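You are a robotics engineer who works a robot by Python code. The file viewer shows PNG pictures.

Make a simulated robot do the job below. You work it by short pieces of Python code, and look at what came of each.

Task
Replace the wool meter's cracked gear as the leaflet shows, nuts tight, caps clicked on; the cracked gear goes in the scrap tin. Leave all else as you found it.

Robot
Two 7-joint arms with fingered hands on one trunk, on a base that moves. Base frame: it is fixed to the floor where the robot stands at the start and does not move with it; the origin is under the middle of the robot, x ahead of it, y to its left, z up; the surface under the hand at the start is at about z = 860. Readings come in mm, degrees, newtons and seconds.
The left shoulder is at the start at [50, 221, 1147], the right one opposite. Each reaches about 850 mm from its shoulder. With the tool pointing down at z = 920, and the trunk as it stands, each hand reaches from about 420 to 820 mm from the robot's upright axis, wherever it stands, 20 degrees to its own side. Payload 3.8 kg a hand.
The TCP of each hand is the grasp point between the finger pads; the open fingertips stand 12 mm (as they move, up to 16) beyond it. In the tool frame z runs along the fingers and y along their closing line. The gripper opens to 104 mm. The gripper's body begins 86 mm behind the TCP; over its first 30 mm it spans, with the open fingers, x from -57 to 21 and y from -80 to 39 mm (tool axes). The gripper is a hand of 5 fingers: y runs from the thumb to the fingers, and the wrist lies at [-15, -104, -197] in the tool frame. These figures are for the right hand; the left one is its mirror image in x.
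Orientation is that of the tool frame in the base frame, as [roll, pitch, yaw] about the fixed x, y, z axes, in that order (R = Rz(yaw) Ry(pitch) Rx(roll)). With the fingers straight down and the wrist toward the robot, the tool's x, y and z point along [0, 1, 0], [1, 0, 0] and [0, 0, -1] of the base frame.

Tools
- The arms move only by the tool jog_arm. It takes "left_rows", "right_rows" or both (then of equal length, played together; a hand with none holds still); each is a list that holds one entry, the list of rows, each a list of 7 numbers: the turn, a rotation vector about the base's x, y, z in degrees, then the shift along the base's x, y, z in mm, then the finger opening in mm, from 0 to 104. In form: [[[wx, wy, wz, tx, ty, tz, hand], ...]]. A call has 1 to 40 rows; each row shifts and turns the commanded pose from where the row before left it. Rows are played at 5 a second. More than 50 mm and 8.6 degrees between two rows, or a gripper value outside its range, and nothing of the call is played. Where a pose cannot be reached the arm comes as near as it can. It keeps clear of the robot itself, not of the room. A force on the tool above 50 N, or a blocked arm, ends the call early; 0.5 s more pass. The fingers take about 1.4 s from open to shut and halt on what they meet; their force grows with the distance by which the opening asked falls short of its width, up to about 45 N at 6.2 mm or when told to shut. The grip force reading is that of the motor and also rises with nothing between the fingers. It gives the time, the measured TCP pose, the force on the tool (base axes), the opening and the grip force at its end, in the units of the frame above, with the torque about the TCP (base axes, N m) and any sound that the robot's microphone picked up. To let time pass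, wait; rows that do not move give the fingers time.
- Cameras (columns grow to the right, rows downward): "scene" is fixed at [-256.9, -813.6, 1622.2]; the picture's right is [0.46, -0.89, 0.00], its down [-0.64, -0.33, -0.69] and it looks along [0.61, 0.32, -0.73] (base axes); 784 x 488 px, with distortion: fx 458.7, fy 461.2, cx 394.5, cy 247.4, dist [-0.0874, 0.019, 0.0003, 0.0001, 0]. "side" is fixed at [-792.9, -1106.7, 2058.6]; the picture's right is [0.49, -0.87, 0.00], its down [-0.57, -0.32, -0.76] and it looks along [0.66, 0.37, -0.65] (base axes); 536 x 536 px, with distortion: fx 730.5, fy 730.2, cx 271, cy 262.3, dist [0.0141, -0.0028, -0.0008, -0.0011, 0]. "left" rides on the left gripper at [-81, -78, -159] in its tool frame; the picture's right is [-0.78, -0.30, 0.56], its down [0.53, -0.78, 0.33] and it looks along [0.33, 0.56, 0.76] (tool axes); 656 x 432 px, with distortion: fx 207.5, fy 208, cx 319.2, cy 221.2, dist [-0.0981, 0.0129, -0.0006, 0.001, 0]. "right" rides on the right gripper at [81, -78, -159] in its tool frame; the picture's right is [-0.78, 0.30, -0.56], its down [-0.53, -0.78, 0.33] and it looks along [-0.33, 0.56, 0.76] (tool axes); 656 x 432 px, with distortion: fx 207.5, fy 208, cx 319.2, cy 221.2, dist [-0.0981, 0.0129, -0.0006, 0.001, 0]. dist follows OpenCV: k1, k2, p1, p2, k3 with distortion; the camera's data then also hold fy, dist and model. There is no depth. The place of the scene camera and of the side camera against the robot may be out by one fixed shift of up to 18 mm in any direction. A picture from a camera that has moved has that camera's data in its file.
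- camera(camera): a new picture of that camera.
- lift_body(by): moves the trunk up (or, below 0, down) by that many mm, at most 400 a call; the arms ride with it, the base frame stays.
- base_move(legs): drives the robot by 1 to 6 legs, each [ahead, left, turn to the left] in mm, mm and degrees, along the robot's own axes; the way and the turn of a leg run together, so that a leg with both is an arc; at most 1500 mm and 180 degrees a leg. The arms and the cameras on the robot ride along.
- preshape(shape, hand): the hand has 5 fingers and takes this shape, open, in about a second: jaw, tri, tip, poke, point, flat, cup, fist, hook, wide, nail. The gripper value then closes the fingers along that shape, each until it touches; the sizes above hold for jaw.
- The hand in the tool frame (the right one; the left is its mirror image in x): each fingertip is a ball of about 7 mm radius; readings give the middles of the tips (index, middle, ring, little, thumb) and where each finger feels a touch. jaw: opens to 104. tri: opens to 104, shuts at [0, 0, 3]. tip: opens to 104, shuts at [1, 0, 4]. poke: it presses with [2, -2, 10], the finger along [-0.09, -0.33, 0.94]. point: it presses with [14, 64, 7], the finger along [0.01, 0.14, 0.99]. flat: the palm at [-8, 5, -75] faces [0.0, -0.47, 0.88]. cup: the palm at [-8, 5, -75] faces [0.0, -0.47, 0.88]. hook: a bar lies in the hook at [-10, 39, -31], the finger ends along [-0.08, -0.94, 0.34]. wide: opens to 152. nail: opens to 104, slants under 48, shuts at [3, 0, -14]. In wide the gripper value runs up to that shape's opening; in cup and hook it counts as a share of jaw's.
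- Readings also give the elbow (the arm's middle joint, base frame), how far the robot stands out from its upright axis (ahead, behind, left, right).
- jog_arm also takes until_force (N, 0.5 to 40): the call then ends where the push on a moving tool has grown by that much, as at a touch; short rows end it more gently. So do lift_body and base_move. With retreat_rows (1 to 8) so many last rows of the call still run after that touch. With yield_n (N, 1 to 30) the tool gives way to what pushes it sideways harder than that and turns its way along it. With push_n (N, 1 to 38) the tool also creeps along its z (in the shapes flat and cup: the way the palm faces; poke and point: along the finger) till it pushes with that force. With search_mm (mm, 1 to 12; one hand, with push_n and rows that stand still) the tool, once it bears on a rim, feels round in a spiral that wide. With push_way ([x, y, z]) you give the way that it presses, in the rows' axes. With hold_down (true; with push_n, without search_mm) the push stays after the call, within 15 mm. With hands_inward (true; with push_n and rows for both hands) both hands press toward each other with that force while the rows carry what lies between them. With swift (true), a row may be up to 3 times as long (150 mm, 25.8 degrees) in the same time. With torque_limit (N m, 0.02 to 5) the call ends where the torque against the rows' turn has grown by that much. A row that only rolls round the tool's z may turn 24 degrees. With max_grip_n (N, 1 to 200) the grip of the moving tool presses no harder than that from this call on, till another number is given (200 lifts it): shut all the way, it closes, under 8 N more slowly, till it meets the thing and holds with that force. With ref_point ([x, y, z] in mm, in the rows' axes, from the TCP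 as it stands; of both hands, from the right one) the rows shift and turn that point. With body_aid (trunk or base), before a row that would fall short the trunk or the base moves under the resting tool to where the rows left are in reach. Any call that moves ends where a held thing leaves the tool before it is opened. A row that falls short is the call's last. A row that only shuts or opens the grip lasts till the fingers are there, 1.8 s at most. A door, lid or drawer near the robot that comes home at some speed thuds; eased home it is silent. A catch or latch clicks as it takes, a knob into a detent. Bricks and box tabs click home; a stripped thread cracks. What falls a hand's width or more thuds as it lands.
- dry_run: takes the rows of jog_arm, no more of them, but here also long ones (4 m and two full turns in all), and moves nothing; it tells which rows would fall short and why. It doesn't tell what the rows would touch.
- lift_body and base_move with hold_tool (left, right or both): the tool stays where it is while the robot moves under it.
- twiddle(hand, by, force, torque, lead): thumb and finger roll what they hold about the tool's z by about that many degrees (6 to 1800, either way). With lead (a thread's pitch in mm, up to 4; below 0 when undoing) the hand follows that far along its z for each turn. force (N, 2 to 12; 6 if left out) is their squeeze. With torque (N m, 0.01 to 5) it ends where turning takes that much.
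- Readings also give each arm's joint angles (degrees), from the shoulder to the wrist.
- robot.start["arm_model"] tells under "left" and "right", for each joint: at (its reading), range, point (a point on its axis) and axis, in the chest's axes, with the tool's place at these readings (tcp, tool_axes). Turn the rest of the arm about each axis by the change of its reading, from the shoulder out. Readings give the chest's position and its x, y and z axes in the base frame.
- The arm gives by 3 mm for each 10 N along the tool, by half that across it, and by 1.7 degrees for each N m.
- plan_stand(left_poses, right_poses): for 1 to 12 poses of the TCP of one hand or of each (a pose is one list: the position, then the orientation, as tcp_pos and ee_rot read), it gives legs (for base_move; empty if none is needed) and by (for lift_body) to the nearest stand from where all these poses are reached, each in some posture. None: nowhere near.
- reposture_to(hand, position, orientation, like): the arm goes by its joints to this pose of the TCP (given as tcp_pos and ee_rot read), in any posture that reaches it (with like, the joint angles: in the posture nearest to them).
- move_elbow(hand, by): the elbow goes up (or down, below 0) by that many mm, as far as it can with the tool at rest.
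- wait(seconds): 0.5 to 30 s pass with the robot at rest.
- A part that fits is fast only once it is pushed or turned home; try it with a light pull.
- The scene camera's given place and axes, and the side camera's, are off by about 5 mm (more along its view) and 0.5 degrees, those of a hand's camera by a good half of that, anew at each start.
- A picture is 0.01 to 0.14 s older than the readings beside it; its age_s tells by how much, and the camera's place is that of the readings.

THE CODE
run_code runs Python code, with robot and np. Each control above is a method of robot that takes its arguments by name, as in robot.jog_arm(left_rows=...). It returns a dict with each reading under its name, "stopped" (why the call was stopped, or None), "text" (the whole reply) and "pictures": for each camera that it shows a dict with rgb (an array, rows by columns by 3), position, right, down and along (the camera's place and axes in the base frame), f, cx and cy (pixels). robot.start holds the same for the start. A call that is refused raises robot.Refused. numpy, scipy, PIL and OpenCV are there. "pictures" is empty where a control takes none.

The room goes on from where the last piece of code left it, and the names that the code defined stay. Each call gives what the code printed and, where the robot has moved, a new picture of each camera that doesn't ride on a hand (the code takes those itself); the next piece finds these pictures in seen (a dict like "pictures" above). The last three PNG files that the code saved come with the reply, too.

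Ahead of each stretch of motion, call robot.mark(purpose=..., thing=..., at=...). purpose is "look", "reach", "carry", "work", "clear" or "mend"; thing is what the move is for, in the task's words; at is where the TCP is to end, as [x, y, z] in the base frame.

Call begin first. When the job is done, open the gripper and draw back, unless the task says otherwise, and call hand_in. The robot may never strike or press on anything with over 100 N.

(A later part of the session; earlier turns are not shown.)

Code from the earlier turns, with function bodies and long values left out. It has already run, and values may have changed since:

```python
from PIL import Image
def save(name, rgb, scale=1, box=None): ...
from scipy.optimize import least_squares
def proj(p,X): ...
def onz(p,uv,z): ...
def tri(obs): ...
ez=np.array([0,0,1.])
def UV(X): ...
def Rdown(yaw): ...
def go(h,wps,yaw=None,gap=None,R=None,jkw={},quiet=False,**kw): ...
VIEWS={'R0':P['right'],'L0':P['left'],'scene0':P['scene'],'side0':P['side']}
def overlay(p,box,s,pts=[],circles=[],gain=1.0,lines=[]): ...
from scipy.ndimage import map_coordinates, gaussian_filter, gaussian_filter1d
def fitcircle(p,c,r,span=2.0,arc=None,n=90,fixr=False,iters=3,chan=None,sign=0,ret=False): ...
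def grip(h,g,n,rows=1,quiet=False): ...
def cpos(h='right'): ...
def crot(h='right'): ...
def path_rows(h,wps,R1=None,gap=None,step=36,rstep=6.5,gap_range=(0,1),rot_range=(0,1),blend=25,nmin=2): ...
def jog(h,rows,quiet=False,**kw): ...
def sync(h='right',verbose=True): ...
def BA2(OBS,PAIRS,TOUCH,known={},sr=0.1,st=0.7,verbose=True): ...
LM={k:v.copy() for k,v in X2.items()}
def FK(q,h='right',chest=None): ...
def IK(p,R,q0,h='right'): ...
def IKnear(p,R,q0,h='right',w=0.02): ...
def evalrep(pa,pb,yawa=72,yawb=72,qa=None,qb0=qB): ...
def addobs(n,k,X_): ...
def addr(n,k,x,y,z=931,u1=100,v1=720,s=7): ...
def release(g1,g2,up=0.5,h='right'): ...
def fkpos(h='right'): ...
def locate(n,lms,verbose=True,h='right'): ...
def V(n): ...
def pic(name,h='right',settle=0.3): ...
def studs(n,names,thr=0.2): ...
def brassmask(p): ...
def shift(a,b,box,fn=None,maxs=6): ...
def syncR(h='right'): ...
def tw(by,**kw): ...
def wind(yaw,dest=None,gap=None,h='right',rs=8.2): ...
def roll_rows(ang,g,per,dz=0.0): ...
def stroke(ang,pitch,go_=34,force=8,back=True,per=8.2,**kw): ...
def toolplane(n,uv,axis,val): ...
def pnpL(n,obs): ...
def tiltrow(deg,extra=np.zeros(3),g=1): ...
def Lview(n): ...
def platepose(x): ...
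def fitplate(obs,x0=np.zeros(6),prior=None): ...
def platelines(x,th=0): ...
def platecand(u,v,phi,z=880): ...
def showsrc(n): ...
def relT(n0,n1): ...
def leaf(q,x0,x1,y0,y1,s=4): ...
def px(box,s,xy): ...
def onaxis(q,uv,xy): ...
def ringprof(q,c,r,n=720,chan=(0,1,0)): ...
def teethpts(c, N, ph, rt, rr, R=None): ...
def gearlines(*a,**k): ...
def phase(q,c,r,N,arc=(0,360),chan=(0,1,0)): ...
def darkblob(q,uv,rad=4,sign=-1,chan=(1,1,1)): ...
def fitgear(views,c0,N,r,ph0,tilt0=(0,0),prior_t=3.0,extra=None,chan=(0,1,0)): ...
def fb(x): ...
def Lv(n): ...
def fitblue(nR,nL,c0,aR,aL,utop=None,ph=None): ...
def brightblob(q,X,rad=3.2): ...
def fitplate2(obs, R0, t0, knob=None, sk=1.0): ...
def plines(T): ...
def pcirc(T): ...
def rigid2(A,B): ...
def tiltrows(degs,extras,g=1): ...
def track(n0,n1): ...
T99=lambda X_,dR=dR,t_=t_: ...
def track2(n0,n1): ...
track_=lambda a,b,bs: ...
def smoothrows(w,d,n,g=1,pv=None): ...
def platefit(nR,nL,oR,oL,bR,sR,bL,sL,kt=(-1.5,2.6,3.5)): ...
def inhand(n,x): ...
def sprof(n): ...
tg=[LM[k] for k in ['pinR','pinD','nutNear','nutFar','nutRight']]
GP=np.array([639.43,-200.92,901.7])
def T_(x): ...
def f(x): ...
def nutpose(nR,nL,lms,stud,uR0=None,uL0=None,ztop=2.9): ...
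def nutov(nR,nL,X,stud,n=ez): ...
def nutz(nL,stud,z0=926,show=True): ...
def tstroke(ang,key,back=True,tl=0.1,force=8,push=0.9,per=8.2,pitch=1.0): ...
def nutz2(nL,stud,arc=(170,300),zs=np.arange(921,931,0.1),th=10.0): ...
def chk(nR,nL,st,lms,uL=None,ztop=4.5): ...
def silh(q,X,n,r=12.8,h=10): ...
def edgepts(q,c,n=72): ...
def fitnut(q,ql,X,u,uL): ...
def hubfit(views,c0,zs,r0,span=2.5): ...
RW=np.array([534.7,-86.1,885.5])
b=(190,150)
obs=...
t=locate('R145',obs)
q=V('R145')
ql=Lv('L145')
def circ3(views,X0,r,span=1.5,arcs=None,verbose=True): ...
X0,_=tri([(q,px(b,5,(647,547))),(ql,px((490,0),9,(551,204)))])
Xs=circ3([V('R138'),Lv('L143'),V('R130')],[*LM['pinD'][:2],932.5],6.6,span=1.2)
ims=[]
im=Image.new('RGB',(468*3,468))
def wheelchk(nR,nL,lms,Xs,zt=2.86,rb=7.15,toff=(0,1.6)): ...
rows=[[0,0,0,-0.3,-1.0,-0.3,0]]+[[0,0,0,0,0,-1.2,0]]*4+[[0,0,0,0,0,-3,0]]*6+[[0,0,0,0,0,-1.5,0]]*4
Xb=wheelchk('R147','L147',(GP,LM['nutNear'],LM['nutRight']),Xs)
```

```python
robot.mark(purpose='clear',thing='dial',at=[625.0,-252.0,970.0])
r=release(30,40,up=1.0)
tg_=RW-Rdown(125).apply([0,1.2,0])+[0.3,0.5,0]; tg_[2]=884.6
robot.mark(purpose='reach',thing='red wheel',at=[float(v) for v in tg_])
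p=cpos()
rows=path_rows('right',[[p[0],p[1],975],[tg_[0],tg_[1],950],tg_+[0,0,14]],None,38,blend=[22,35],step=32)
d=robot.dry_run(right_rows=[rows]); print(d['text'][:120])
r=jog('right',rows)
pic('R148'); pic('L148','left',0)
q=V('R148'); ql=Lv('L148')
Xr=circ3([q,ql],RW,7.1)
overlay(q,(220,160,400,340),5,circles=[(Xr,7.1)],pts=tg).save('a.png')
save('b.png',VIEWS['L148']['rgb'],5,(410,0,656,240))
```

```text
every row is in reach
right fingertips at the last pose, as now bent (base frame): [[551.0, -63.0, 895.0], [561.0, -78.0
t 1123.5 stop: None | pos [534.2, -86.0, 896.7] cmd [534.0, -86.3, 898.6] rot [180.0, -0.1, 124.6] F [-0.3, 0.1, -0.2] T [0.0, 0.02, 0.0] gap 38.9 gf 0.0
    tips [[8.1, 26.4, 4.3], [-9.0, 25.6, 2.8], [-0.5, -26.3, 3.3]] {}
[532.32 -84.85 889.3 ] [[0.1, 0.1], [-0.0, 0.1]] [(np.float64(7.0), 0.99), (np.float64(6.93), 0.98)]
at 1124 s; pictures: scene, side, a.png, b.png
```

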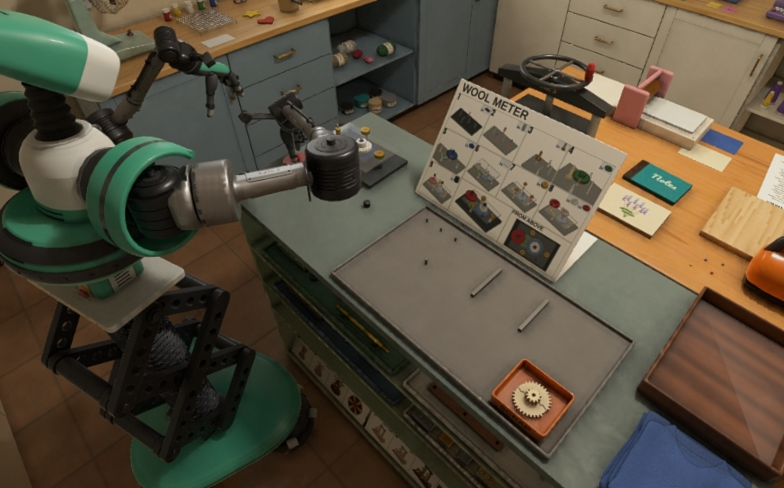

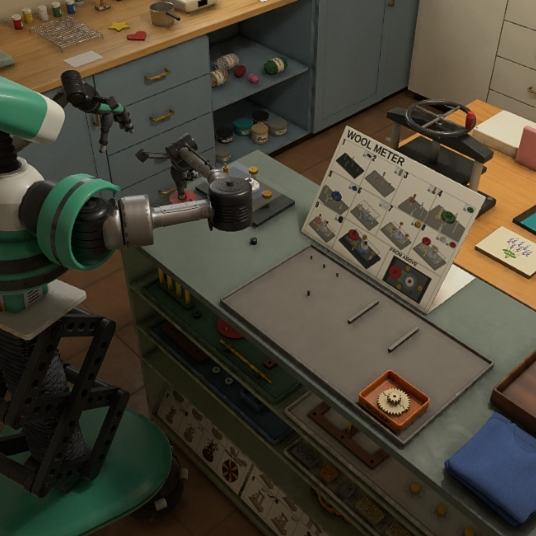

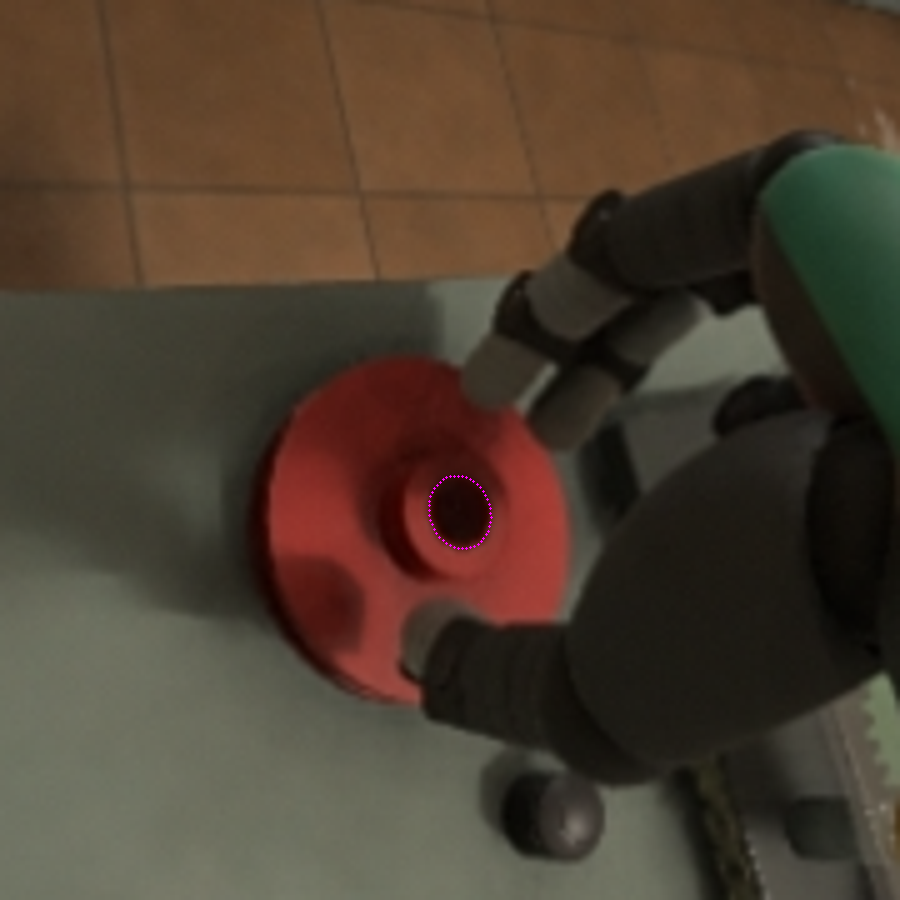

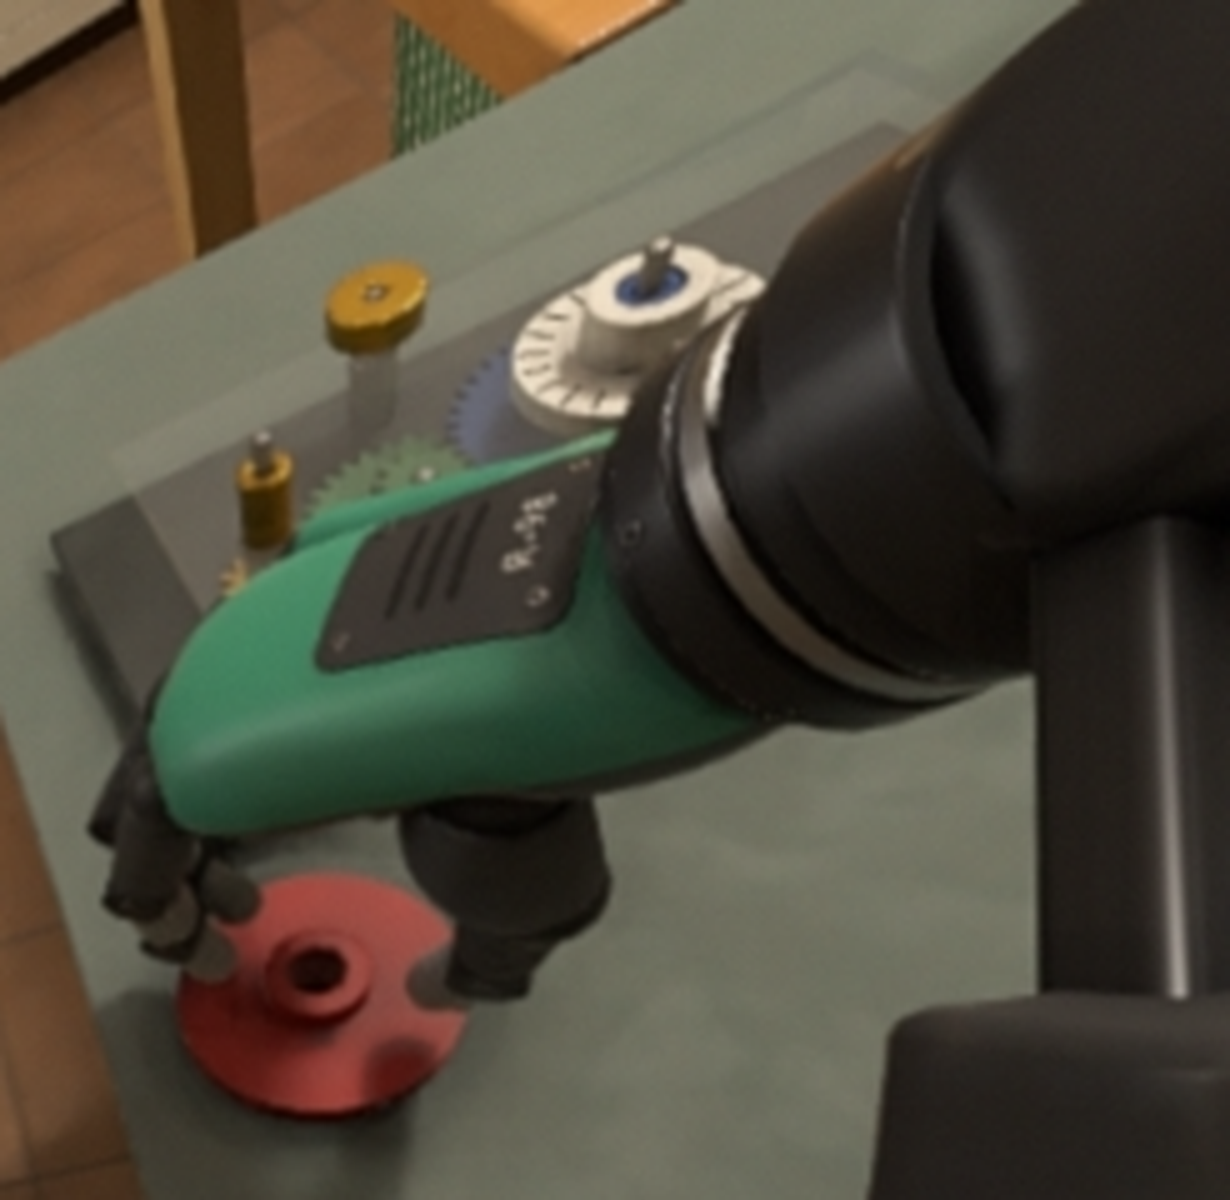

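```python
t=locate('R148',[(RW,proj(q,Xr)[0])]); err=t-cpos(); print(err)
want=RW-Rdown(125).apply([0,1.2,0]); want[2]=884.2
d=want-t; print(d)
rows=[[0,0,0,d[0]*a,d[1]*a,d[2]*b_,38] for a,b_ in zip([.4,.4,.2,0,0],[.15,.28,.28,.19,.1])]
r=jog('right',rows,until_force=3); 
if r['stopped']: sync()
r=grip('right',0,12)
pic('R149')
overlay(V('R149'),(240,190,390,330),6,circles=[(RW,7.1)]).save('a.png')
```

```text
R148 true tcp [533.4  -86.3  896.78] cmd [534.02 -86.29 898.6 ] err [-0.62 -0.01 -1.82] res [[-0.1, 0.1]]
[-0.62 -0.01 -1.82]
[  0.32  -0.49 -12.58]
t 1124.9 stop: None | pos [534.8, -85.6, 885.4] cmd [534.3, -86.8, 886.0] rot [180.0, -0.1, 124.6] F [0.6, -0.3, 0.5] T [-0.01, 0.03, -0.01] gap 38.9 gf 0.1
    tips [[8.1, 26.4, 4.3], [-9.0, 25.6, 2.8], [-0.5, -26.3, 3.3]] {}
t 1126.2 stop: None | pos [534.9, -85.7, 885.6] cmd [534.3, -86.8, 886.0] rot [180.0, -0.1, 124.6] F [-0.4, -1.5, 1.0] T [0.01, -0.03, -0.01] gap 17.3 gf 7.4
    tips [[7.8, 15.6, 3.6], [-8.9, 13.0, 4.6], [-0.4, -21.3, 3.3]] {'right_mean force': [0.04, -0.09, 0.35], 'right_touch': [None, [-4.7, 8.8, 4.6], None, None, [-0.1, -13.7, 2.7]]}
at 1126 s; pictures: scene, side, a.png
```

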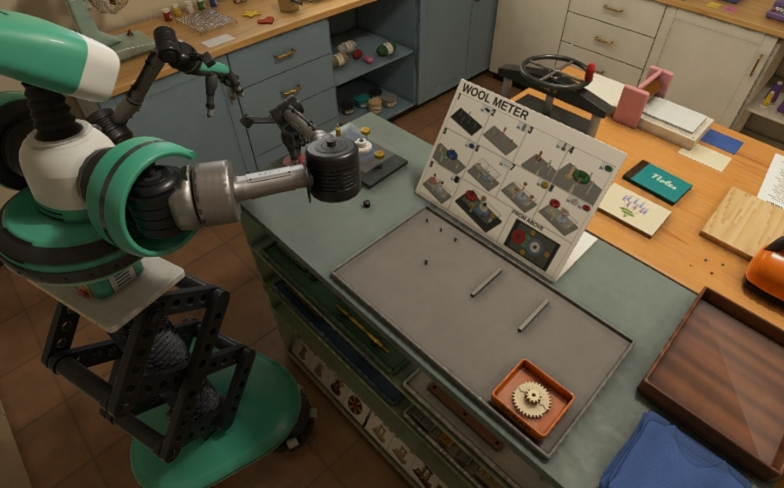

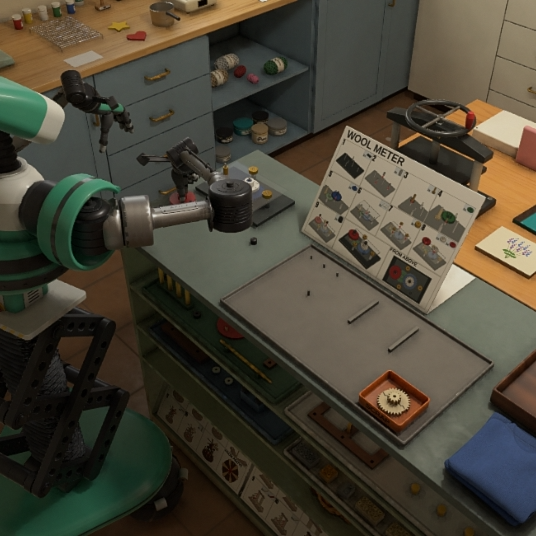

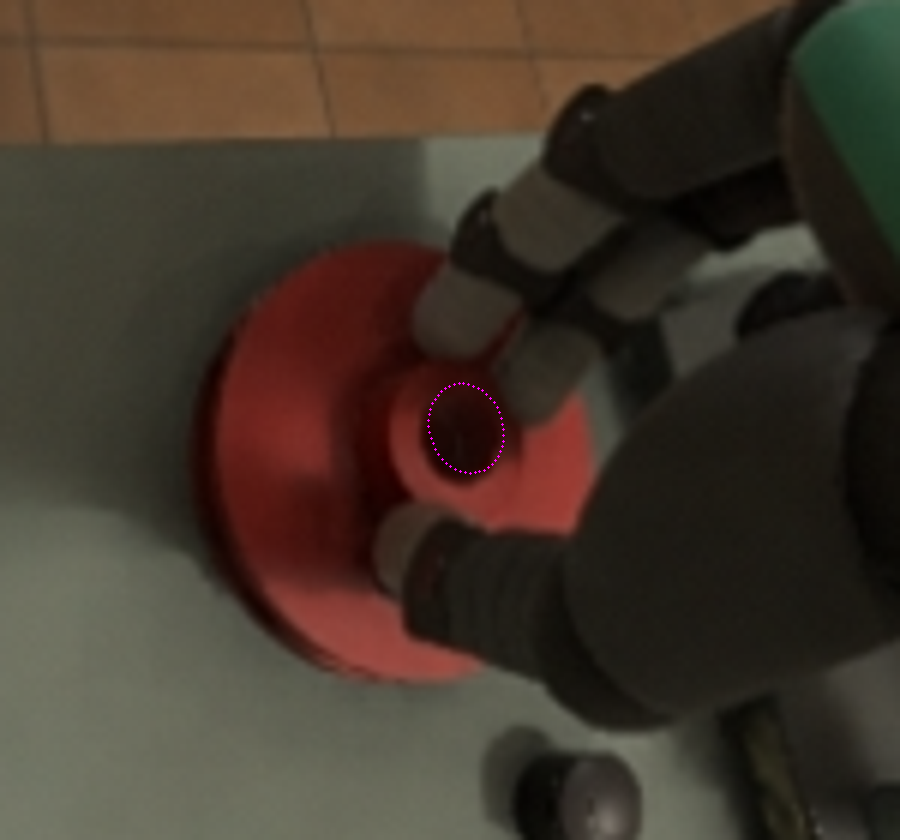

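```python
r=jog('right',[[0,0,0,0,0,-1.3,0],[0,0,0,0,0,0,0],[0,0,0,0,0,0,0]],max_grip_n=12)
pic('R150')
overlay(V('R150'),(240,190,390,330),6,circles=[(RW,7.1)]).save('a.png')
```

```text
t 1127.3 stop: None | pos [534.9, -85.9, 885.3] cmd [534.3, -86.8, 884.7] rot [180.0, -0.1, 124.6] F [0.7, 0.0, 0.4] T [0.02, 0.04, 0.02] gap 15.9 gf 8.2
    tips [[10.6, 14.8, 3.8], [-9.2, 13.8, 3.5], [0.2, -18.2, 3.0]] {'right_mean force': [-0.23, -0.04, 0.8], 'right_touch': [[7.7, 10.4, 4.3], [-5.6, 9.1, 4.0], None, None, [0.9, -12.4, 3.2]]}
at 1127 s; pictures: scene, side, a.png
```

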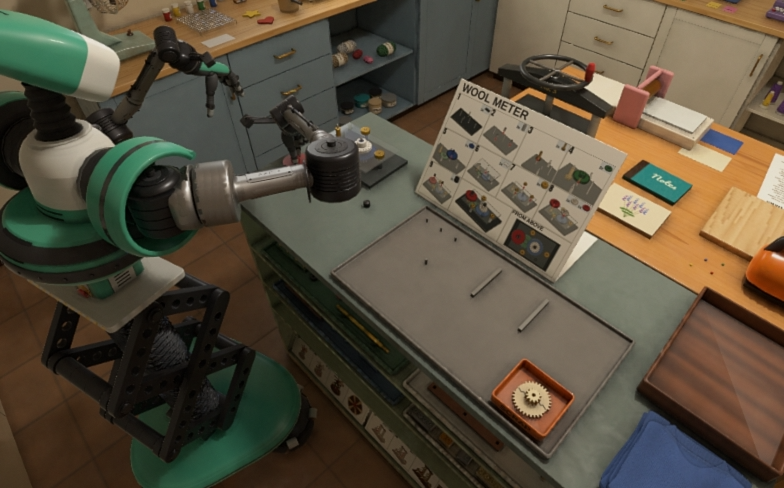

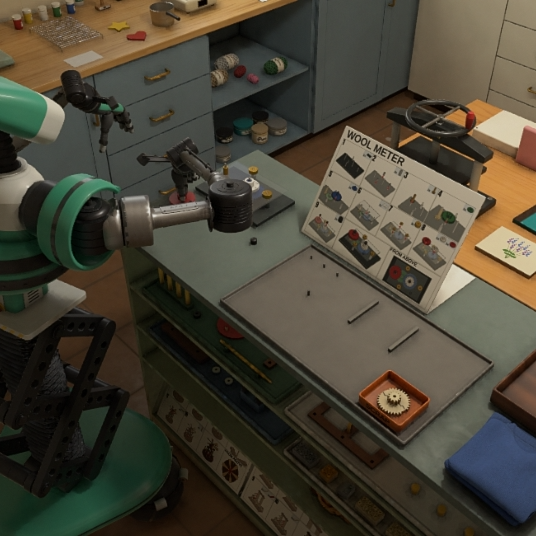

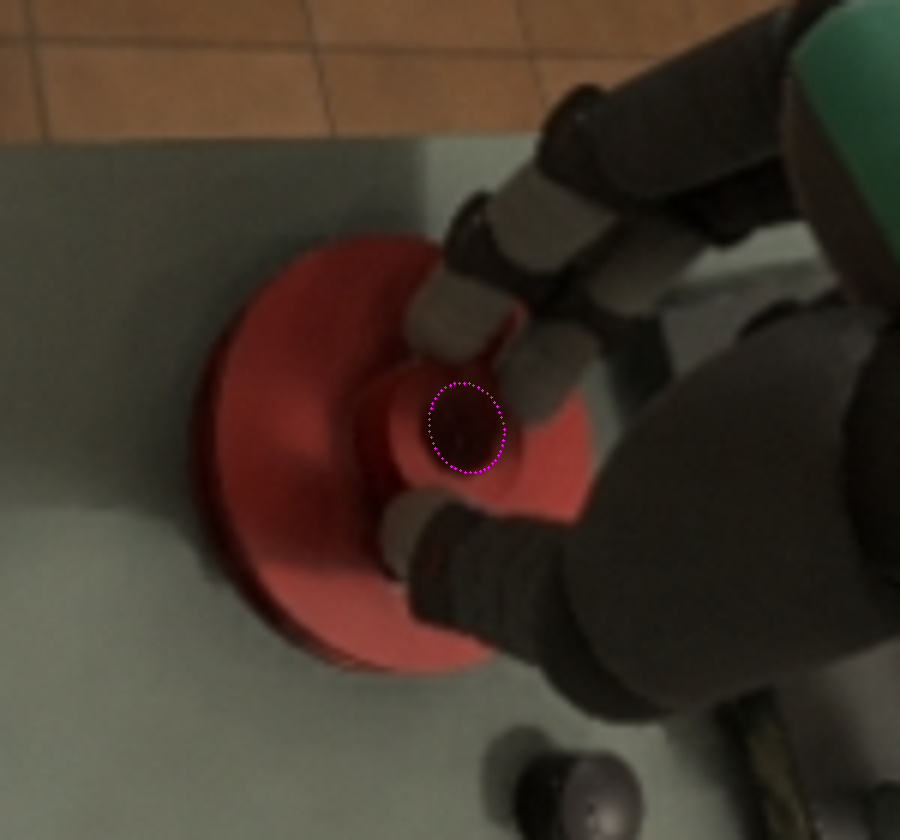

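```python
T_r=LM['pinR']-Rdown(125).apply([0.3,0.6,0]); T_r[2]=971.5
robot.mark(purpose='carry',thing='red wheel',at=[float(T_r[0]),float(T_r[1]),932.5])
p=cpos()
r=go('right',[[p[0],p[1],978],[T_r[0],T_r[1],981],T_r],blend=[45,7],step=24)
pic('R151'); pic('L151','left',0)
overlay(V('R151'),(190,170,400,360),5,pts=tg+[GP]).save('a.png')
overlay(Lv('L151'),(410,30,540,150),8,pts=tg+[GP]).save('b.png')
```

```text
t 1130.5 stop: None | pos [652.2, -156.8, 973.0] cmd [651.1, -158.5, 971.5] rot [180.0, -0.1, 124.6] F [0.0, -0.1, -0.4] T [-0.02, -0.01, 0.0] gap 16.3 gf 8.0
    tips [[9.0, 14.1, 3.7], [-9.2, 13.8, 3.5], [0.2, -18.2, 3.0]] {'right_touch': [[8.7, 11.6, 4.1], [-6.0, 8.7, 3.8], None, None, [0.9, -13.2, 3.2]]}
at 1130 s; pictures: scene, side, a.png, b.png
```

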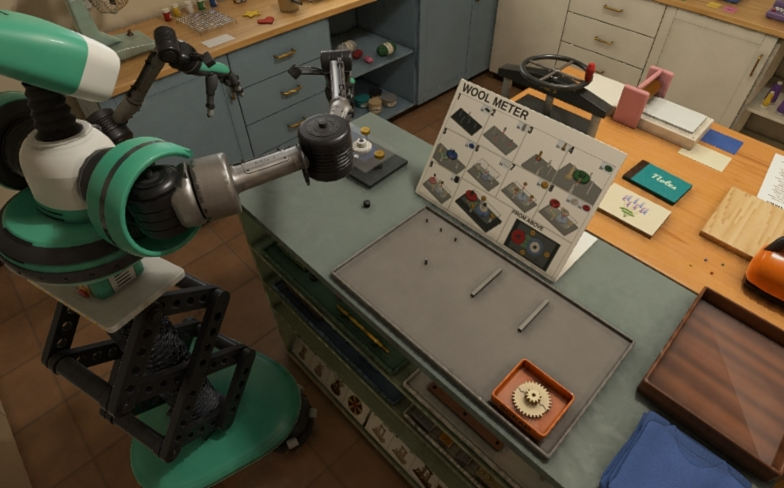

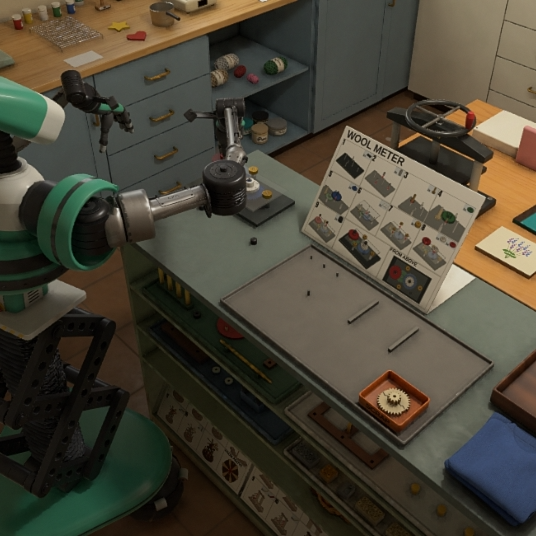

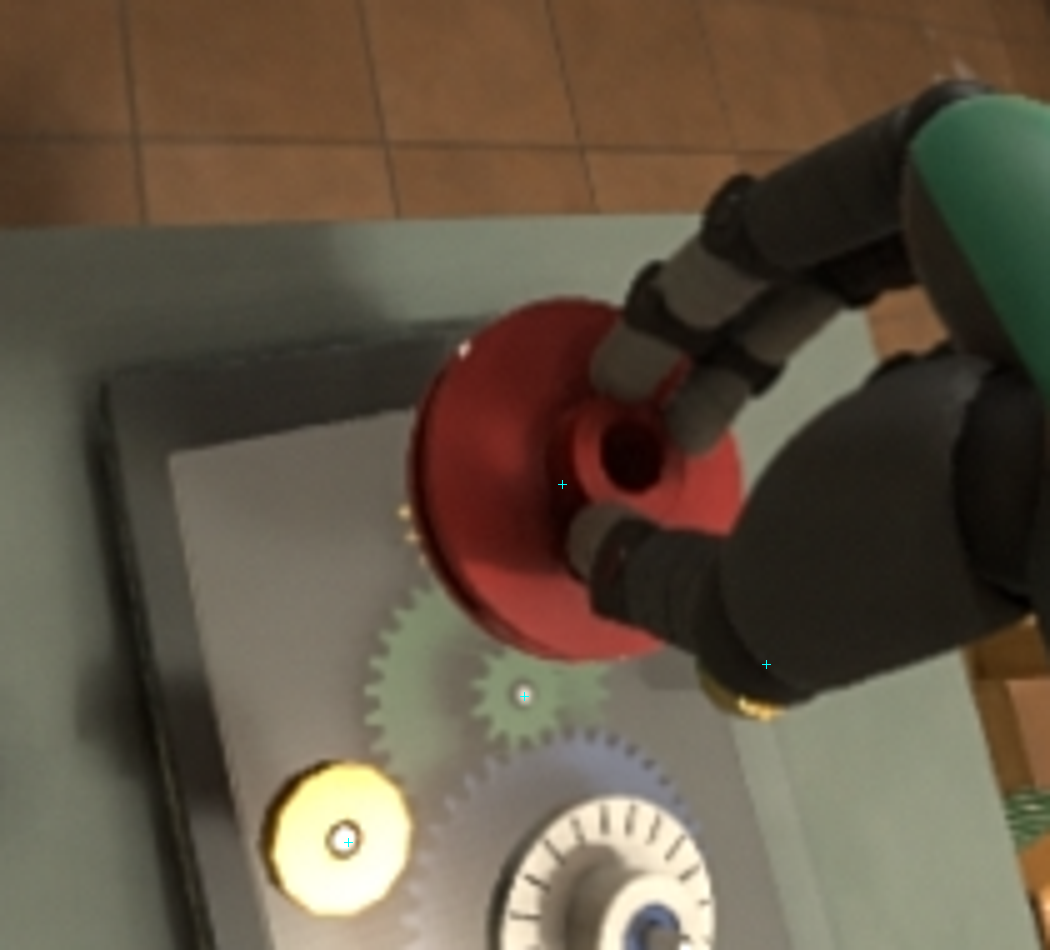

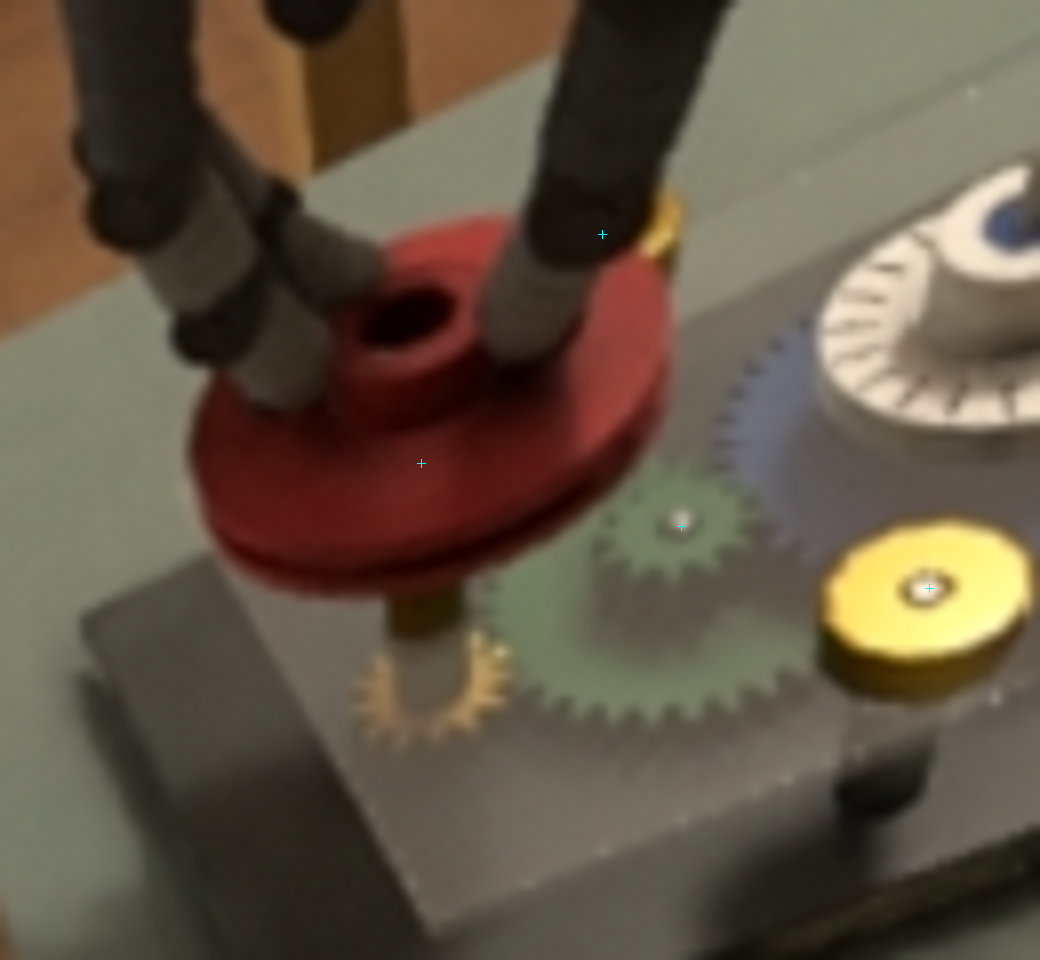

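```python
b=(190,170)
obs=[(GP,px(b,5,(524,693))),(LM['nutNear'],px(b,5,(343,839)))]
q=V('R151'); u=darkblob(q,proj(q,LM['nutRight'])[0],2.5,1); print(u,proj(q,LM['nutRight']))
if 0<u[1]<428: obs.append((LM['nutRight'],u))
t=locate('R151',obs); q=V('R151'); ql=Lv('L151')
X0,_=tri([(q,px(b,5,(632,455))),(ql,px((410,30),8,(408,318)))]); print(X0)
Xb=circ3([q,ql],X0,7.0); print('off',(Xb-LM['pinR'])[:2].round(2),'tool',crot().inv().apply(Xb-t).round(2))
print(onz(q,proj(q,Xb)[0],t[2]+0.7))
XsR=circ3([V('R138'),Lv('L148'),V('R130'),V('R145')],[*LM['pinR'][:2],932],6.7,span=1.2)
ims=[]
for q_ in (V('R138'),Lv('L148'),V('R145')):
    c=proj(q_,XsR)[0].astype(int); ims.append(overlay(q_,(c[0]-18,c[1]-18,c[0]+18,c[1]+18),13,circles=[(XsR,6.7)],pts=[XsR,LM['pinR']],gain=1.3))
im=Image.new('RGB',(468*3,468))
for i,m in enumerate(ims): im.paste(m,(468*i,0))
im.save('b.png')
ims=[overlay(q,(265,220,345,310),9,circles=[(Xb,7.),(Xb-ez*12.5,36),(Xb-ez*24.5,36)],gain=1.4),
     overlay(ql,(420,40,500,130),9,circles=[(Xb,7.),(Xb-ez*12.5,36),(Xb-ez*24.5,36)],gain=1.4)]
im=Image.new('RGB',(1440,810)); im.paste(ims[0],(0,0)); im.paste(ims[1],(720,0)); im.save('a.png')
```

```text
[333.96 419.47] [[334.15 420.78]]
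R151 true tcp [ 651.44 -158.2   972.5 ] cmd [ 651.15 -158.53  971.5 ] err [0.29 0.33 1.  ] res [[-0.3, 0.0], [0.6, -0.1], [-0.1, 0.4]]
[ 650.96 -157.37  972.28]
[ 651.14 -157.38  972.14] [[0.3, -0.5], [0.4, 0.2]] [(np.float64(7.19), 0.98), (np.float64(7.05), 0.89)]
off [-0.33  0.56] tool [0.84 0.23 0.35]
[ 650.41 -157.23  973.2 ]
[ 651.08 -158.45  931.43] [[-0.3, 0.3], [-0.4, -0.7], [-0.4, 0.3], [-0.3, -0.2]] [(np.float64(6.96), 0.72), (np.float64(6.37), 0.68), (np.float64(6.88), 0.5), (np.float64(6.62), 0.63)]
at 1130 s; pictures: b.png, a.png
```

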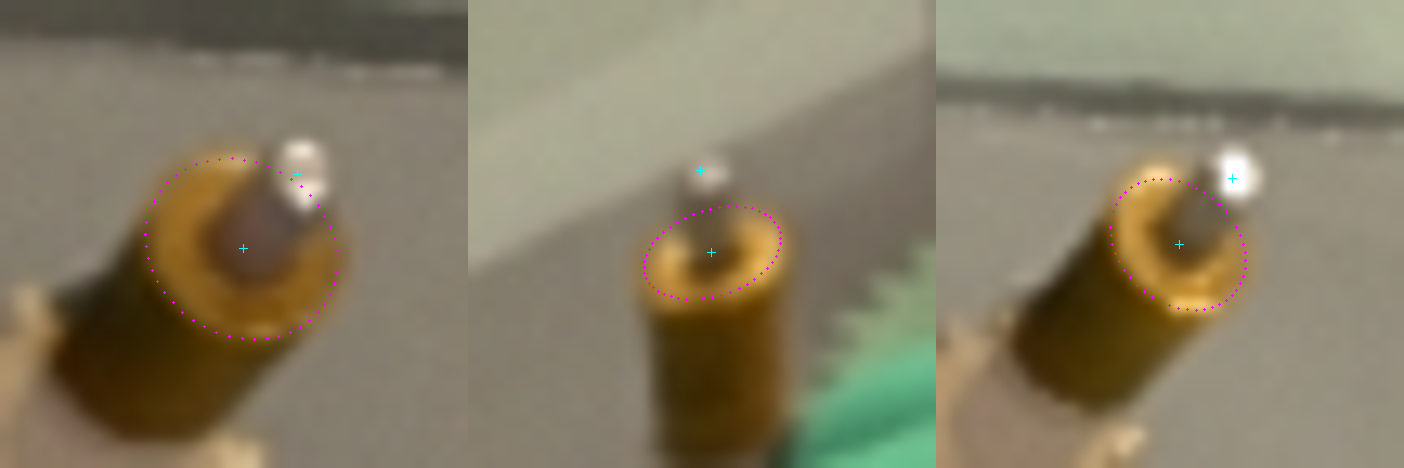

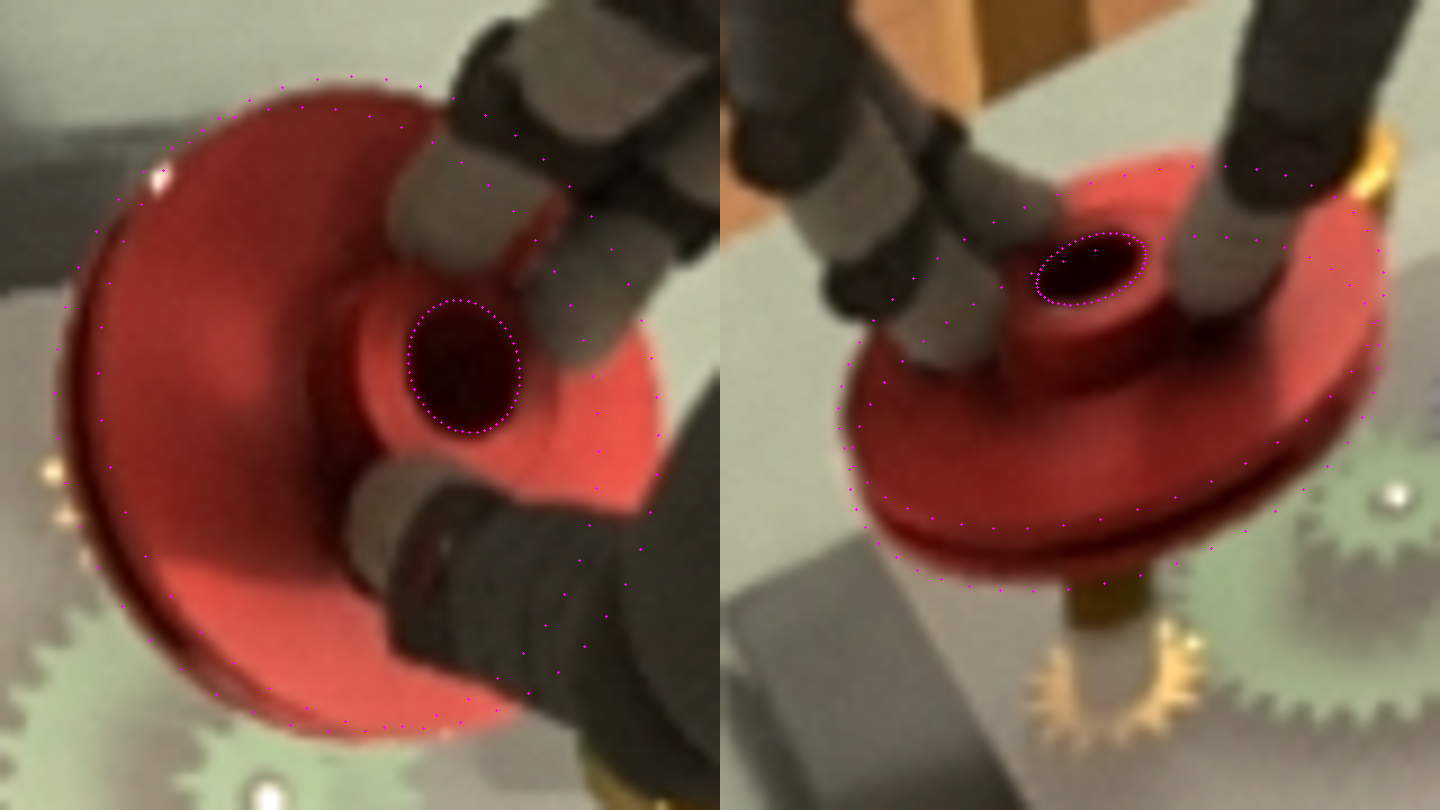

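```python
def rededges(q,c,n=120,rmin=15,rmax=48):
    img=np.asarray(q['rgb']).astype(float); red=(img[...,0]-img[...,1])/(img[...,0]+img[...,1]+10); out=[]
    for a in np.linspace(0,2*np.pi,n,endpoint=False):
        rr=np.arange(rmin,rmax,0.1); P=c+rr[:,None]*[np.cos(a),np.sin(a)]
        s_=map_coordinates(red,[P[:,1],P[:,0]],order=1); g_=map_coordinates(img[...,1],[P[:,1],P[:,0]],order=3)
        k=np.where(s_>0.33)[0]
        if len(k)==0 or k[-1]>len(rr)-30: continue
        k=k[-1]
        if g_[k+25]<70: continue
        gg=gaussian_filter1d(g_,3,order=1); lo=max(k-12,0); j=lo+gg[lo:k+20].argmax()
        if gg[j]>1.0: out.append(P[j])
    return np.array(out)
def fitwheel(views,X,dims=None):
    E=[rededges(q_,proj(q_,X-ez*17)[0]) for q_ in views]; U=[proj(q_,fitcircle(q_,X,7.0,span=1.5)[0])[0] for q_ in views]
    def f(x):
        n=np.array([x[3],x[4],1.0]); n/=np.linalg.norm(n); r=[]
        for q_,e,u_ in zip(views,E,U):
            H=silh(q_,x[:3]-n*x[6],n,x[5],x[7]-x[6]); r.append((e@H[:,:2].T+H[:,2]).max(1)); r.append((proj(q_,x[:3])[0]-u_)*5)
        d0=[36,12.5,24.5] if dims is None else dims; w=0.3 if dims is None else 10
        r.append((x[5:]-d0)*w)
        return np.concatenate(r)
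    s=least_squares(f,[*X,0,0,36,12.5,24.5],loss='cauchy',f_scale=0.4,x_scale=[1,1,1,.05,.05,1,1,1]); x=s.x
    n=np.array([x[3],x[4],1.0]); n/=np.linalg.norm(n)
    print('top',x[:3].round(2),'tilt deg',np.degrees(x[3:5]).round(1),'dims',x[5:].round(1),'bottom',(x[:3]-24.8*n).round(2),[len(e) for e in E],np.median(np.abs(s.fun)).round(2))
    return x,n
x0,_=fitwheel([V('R118'),V('R120'),Lv('L117'),V('R137')],RW)
x1,n1=fitwheel([q,ql],Xb,dims=x0[5:])
ims=[overlay(q_,bx,9,circles=[(x1[:3],7.,n1),(x1[:3]-n1*x1[6],x1[5],n1),(x1[:3]-n1*x1[7],x1[5],n1)],gain=1.4) for q_,bx in ((q,(265,220,345,310)),(ql,(420,40,500,130)))]
im=Image.new('RGB',(1440,810)); im.paste(ims[0],(0,0)); im.paste(ims[1],(720,0)); im.save('a.png')
```

```text
top [535.1  -85.96 885.43] tilt deg [ 0.9 -0. ] dims [35.7 11.  23.6] bottom [534.69 -85.96 860.63] [58, 42, 13, 49] 0.12
top [ 651.05 -156.9   972.84] tilt deg [3.3 3.2] dims [35.7 11.  23.6] bottom [ 649.64 -158.27  948.12] [67, 79] 0.26
at 1130 s; pictures: a.png
```

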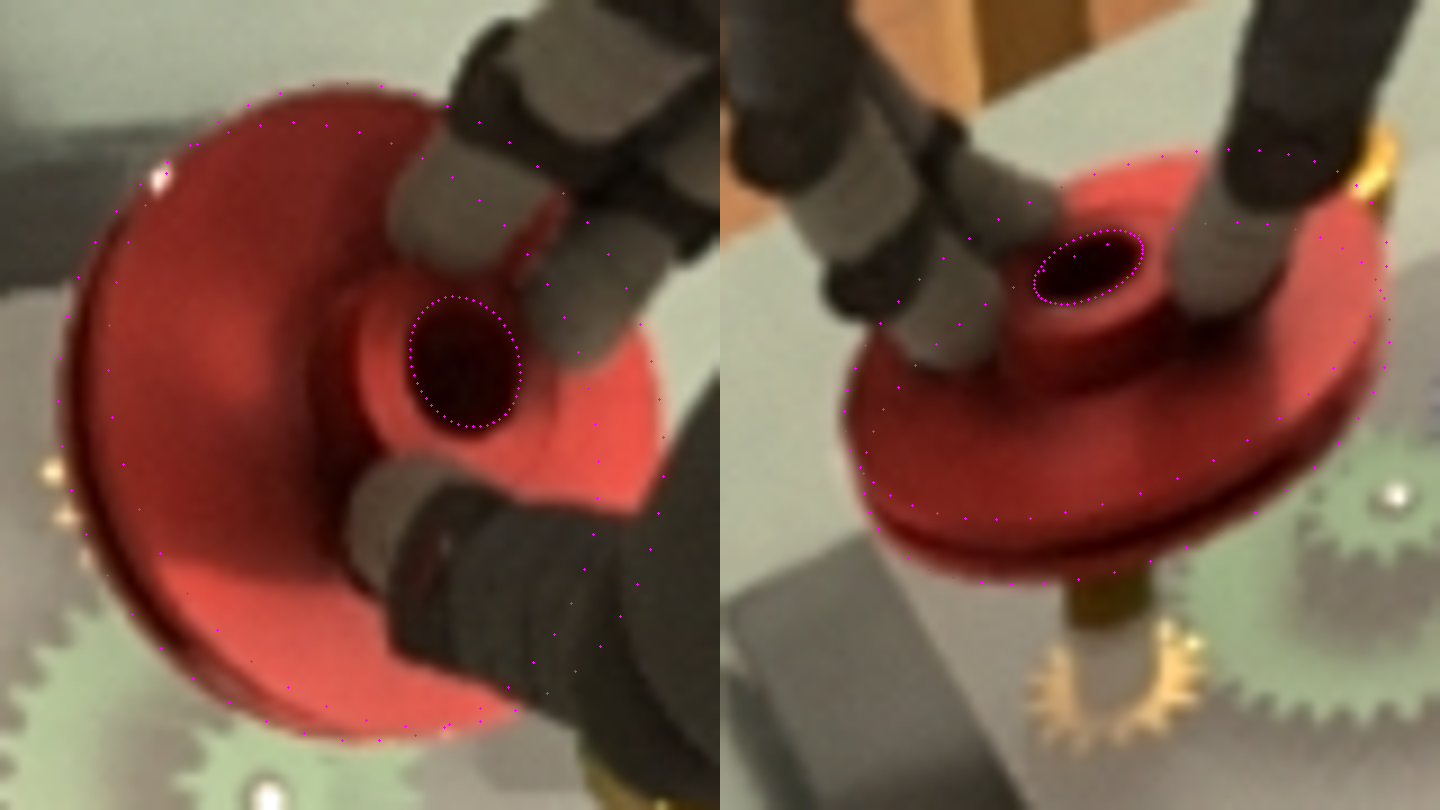

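```python
pvb=crot().inv().apply(np.array([649.75,-158.3,948.1])-t)
rows=smoothrows([2.6,-2.2,0],[1.3,-0.1,-13.3],6,g=0,pv=pvb)
r=jog('right',rows)
pic('R152'); pic('L152','left',0)
def redchk(nR,nL):
    q=V(nR); obs=[(X_,darkblob(q,proj(q,X_)[0],2.3,1)) for X_ in (GP,LM['nutNear'])]
    t=locate(nR,obs); q=V(nR); ql=Lv(nL)
    Xb=circ3([q,ql],t+crot().apply([0.9,0.4,0]),7.0)
    x1,n1=fitwheel([q,ql],Xb,dims=x0[5:])
    ims=[]
    for q_ in (q,ql):
        c=proj(q_,Xb)[0].astype(int); bx=(c[0]-48,c[1]-40,c[0]+37,c[1]+50)
        ims.append(overlay(q_,bx,8,circles=[(x1[:3],7.,n1),(x1[:3]-n1*x1[6],x1[5],n1),(x1[:3]-n1*x1[7],x1[5],n1)],pts=[XsR],gain=1.4))
    im=Image.new('RGB',(1360,720)); im.paste(ims[0],(0,0)); im.paste(ims[1],(680,0)); im.save('a.png')
    return x1,n1
x2,n2=redchk('R152','L152'); print(XsR)
```

```text
t 1131.8 stop: None | pos [651.9, -160.4, 959.0] cmd [651.5, -159.7, 958.2] rot [176.9, -0.9, 124.6] F [0.8, 0.8, -0.5] T [0.0, 0.01, 0.0] gap 16.3 gf 8.1
    tips [[9.0, 14.1, 3.7], [-9.2, 13.8, 3.5], [0.2, -18.2, 3.0]] {'right_touch': [[8.4, 10.5, 3.9], [-5.5, 8.8, 3.7], None, None, [0.9, -12.5, 2.9]]}
R152 true tcp [ 651.58 -159.52  958.66] cmd [ 651.51 -159.74  958.23] err [0.07 0.22 0.44] res [[-0.6, -0.6], [0.2, 1.0]]
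[ 651.69 -158.83  957.6 ] [[0.3, -0.4], [0.3, 0.2]] [(np.float64(7.29), 0.91), (np.float64(7.05), 0.84)]
top [ 651.11 -158.6   958.57] tilt deg [0.4 0.2] dims [35.7 11.  23.6] bottom [ 650.93 -158.69  933.77] [65, 70] 0.22
[ 651.08 -158.45  931.43]
at 1132 s; pictures: scene, side, a.png
```

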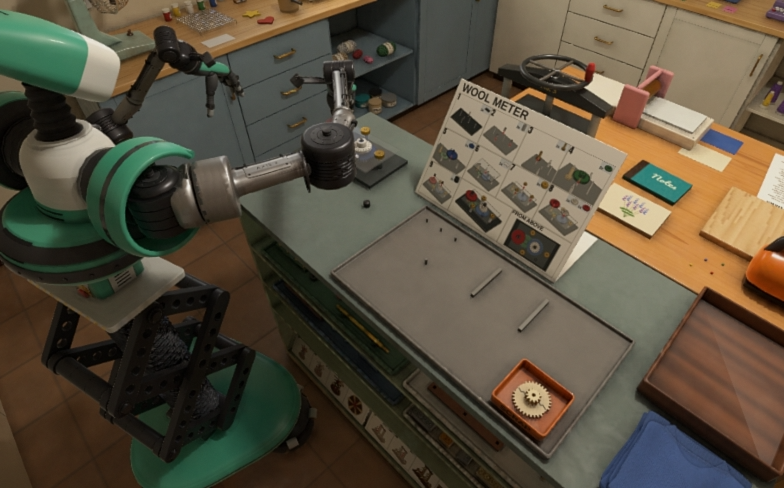

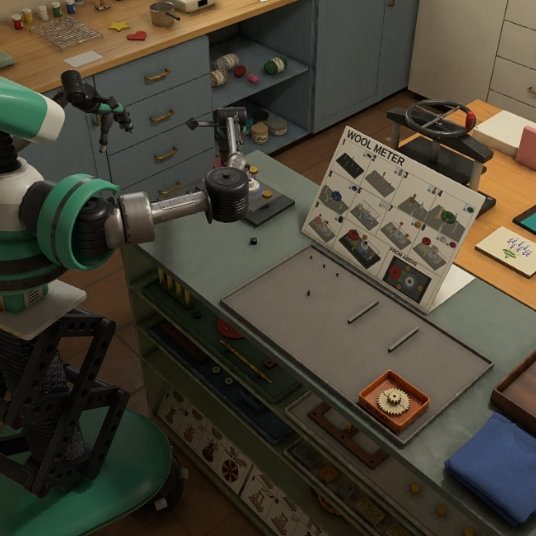

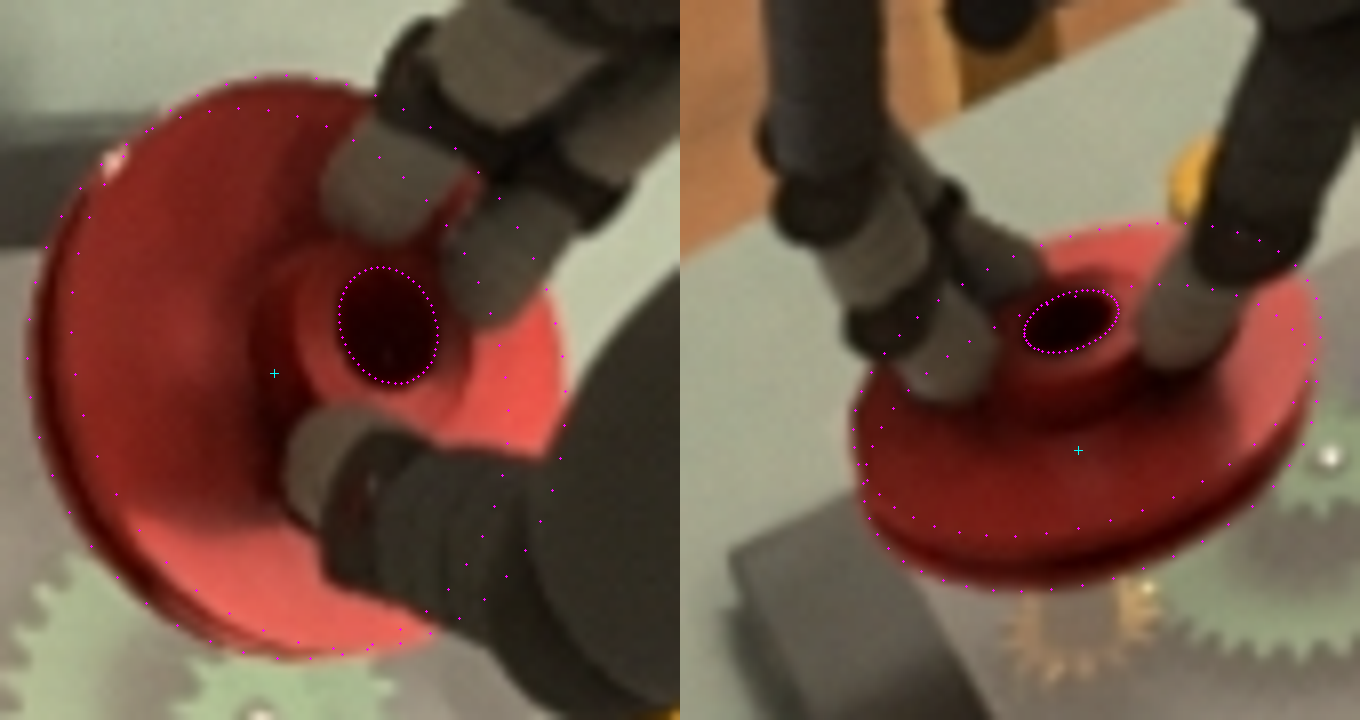

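```python
rows=[[0,0,0,0.1,0.3,-1.0,0]]+[[0,0,0,0,0,-1.2,0]]*3+[[0,0,0,0,0,-3,0]]*6+[[0,0,0,0,0,-1.5,0]]*4
r=jog('right',rows,until_force=3.0)
sync()
pic('R153'); pic('L153','left',0)
x3,n3=redchk('R153','L153')
```

```text
t 1133.5 stop: stopped in row 6 (right hand): the force on the tool changed by as much as was asked; the commanded pose now lies on the row's line, as far along as the tool got | pos [651.2, -158.9, 954.8] cmd [651.6, -159.4, 929.6] rot [176.9, -0.9, 124.6] F [1.0, 0.2, -0.6] T [0.03, -0.02, 0.01] gap 16.8 gf 10.1
    tips [[9.0, 14.8, 3.7], [-8.4, 12.3, 2.4], [-0.7, -19.4, 2.7]] {'right_touch': [[7.9, 10.3, 3.8], [-6.4, 8.2, 4.2], None, None, [0.5, -13.1, 3.5]], 'stopped in row 6 (right hand)': "the force on the tool changed by as much as was asked; the commanded pose now lies on the row's line, as far along as the tool got"}
sync [-0.14 -0.11 23.82] -> [ 651.47 -159.55  953.45]
R153 true tcp [ 651.52 -158.82  954.41] cmd [ 651.47 -159.55  953.45] err [0.05 0.74 0.96] res [[-0.6, -0.2], [0.3, 0.1]]
[ 650.8  -158.67  954.14] [[0.2, -0.2], [0.2, 0.1]] [(np.float64(7.43), 0.78), (np.float64(7.24), 0.86)]
top [ 650.27 -158.23  954.91] tilt deg [-2.1 -0.1] dims [35.7 11.  22.9] bottom [ 651.16 -158.19  930.13] [64, 65] 0.2
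at 1134 s; pictures: scene, side, a.png
```

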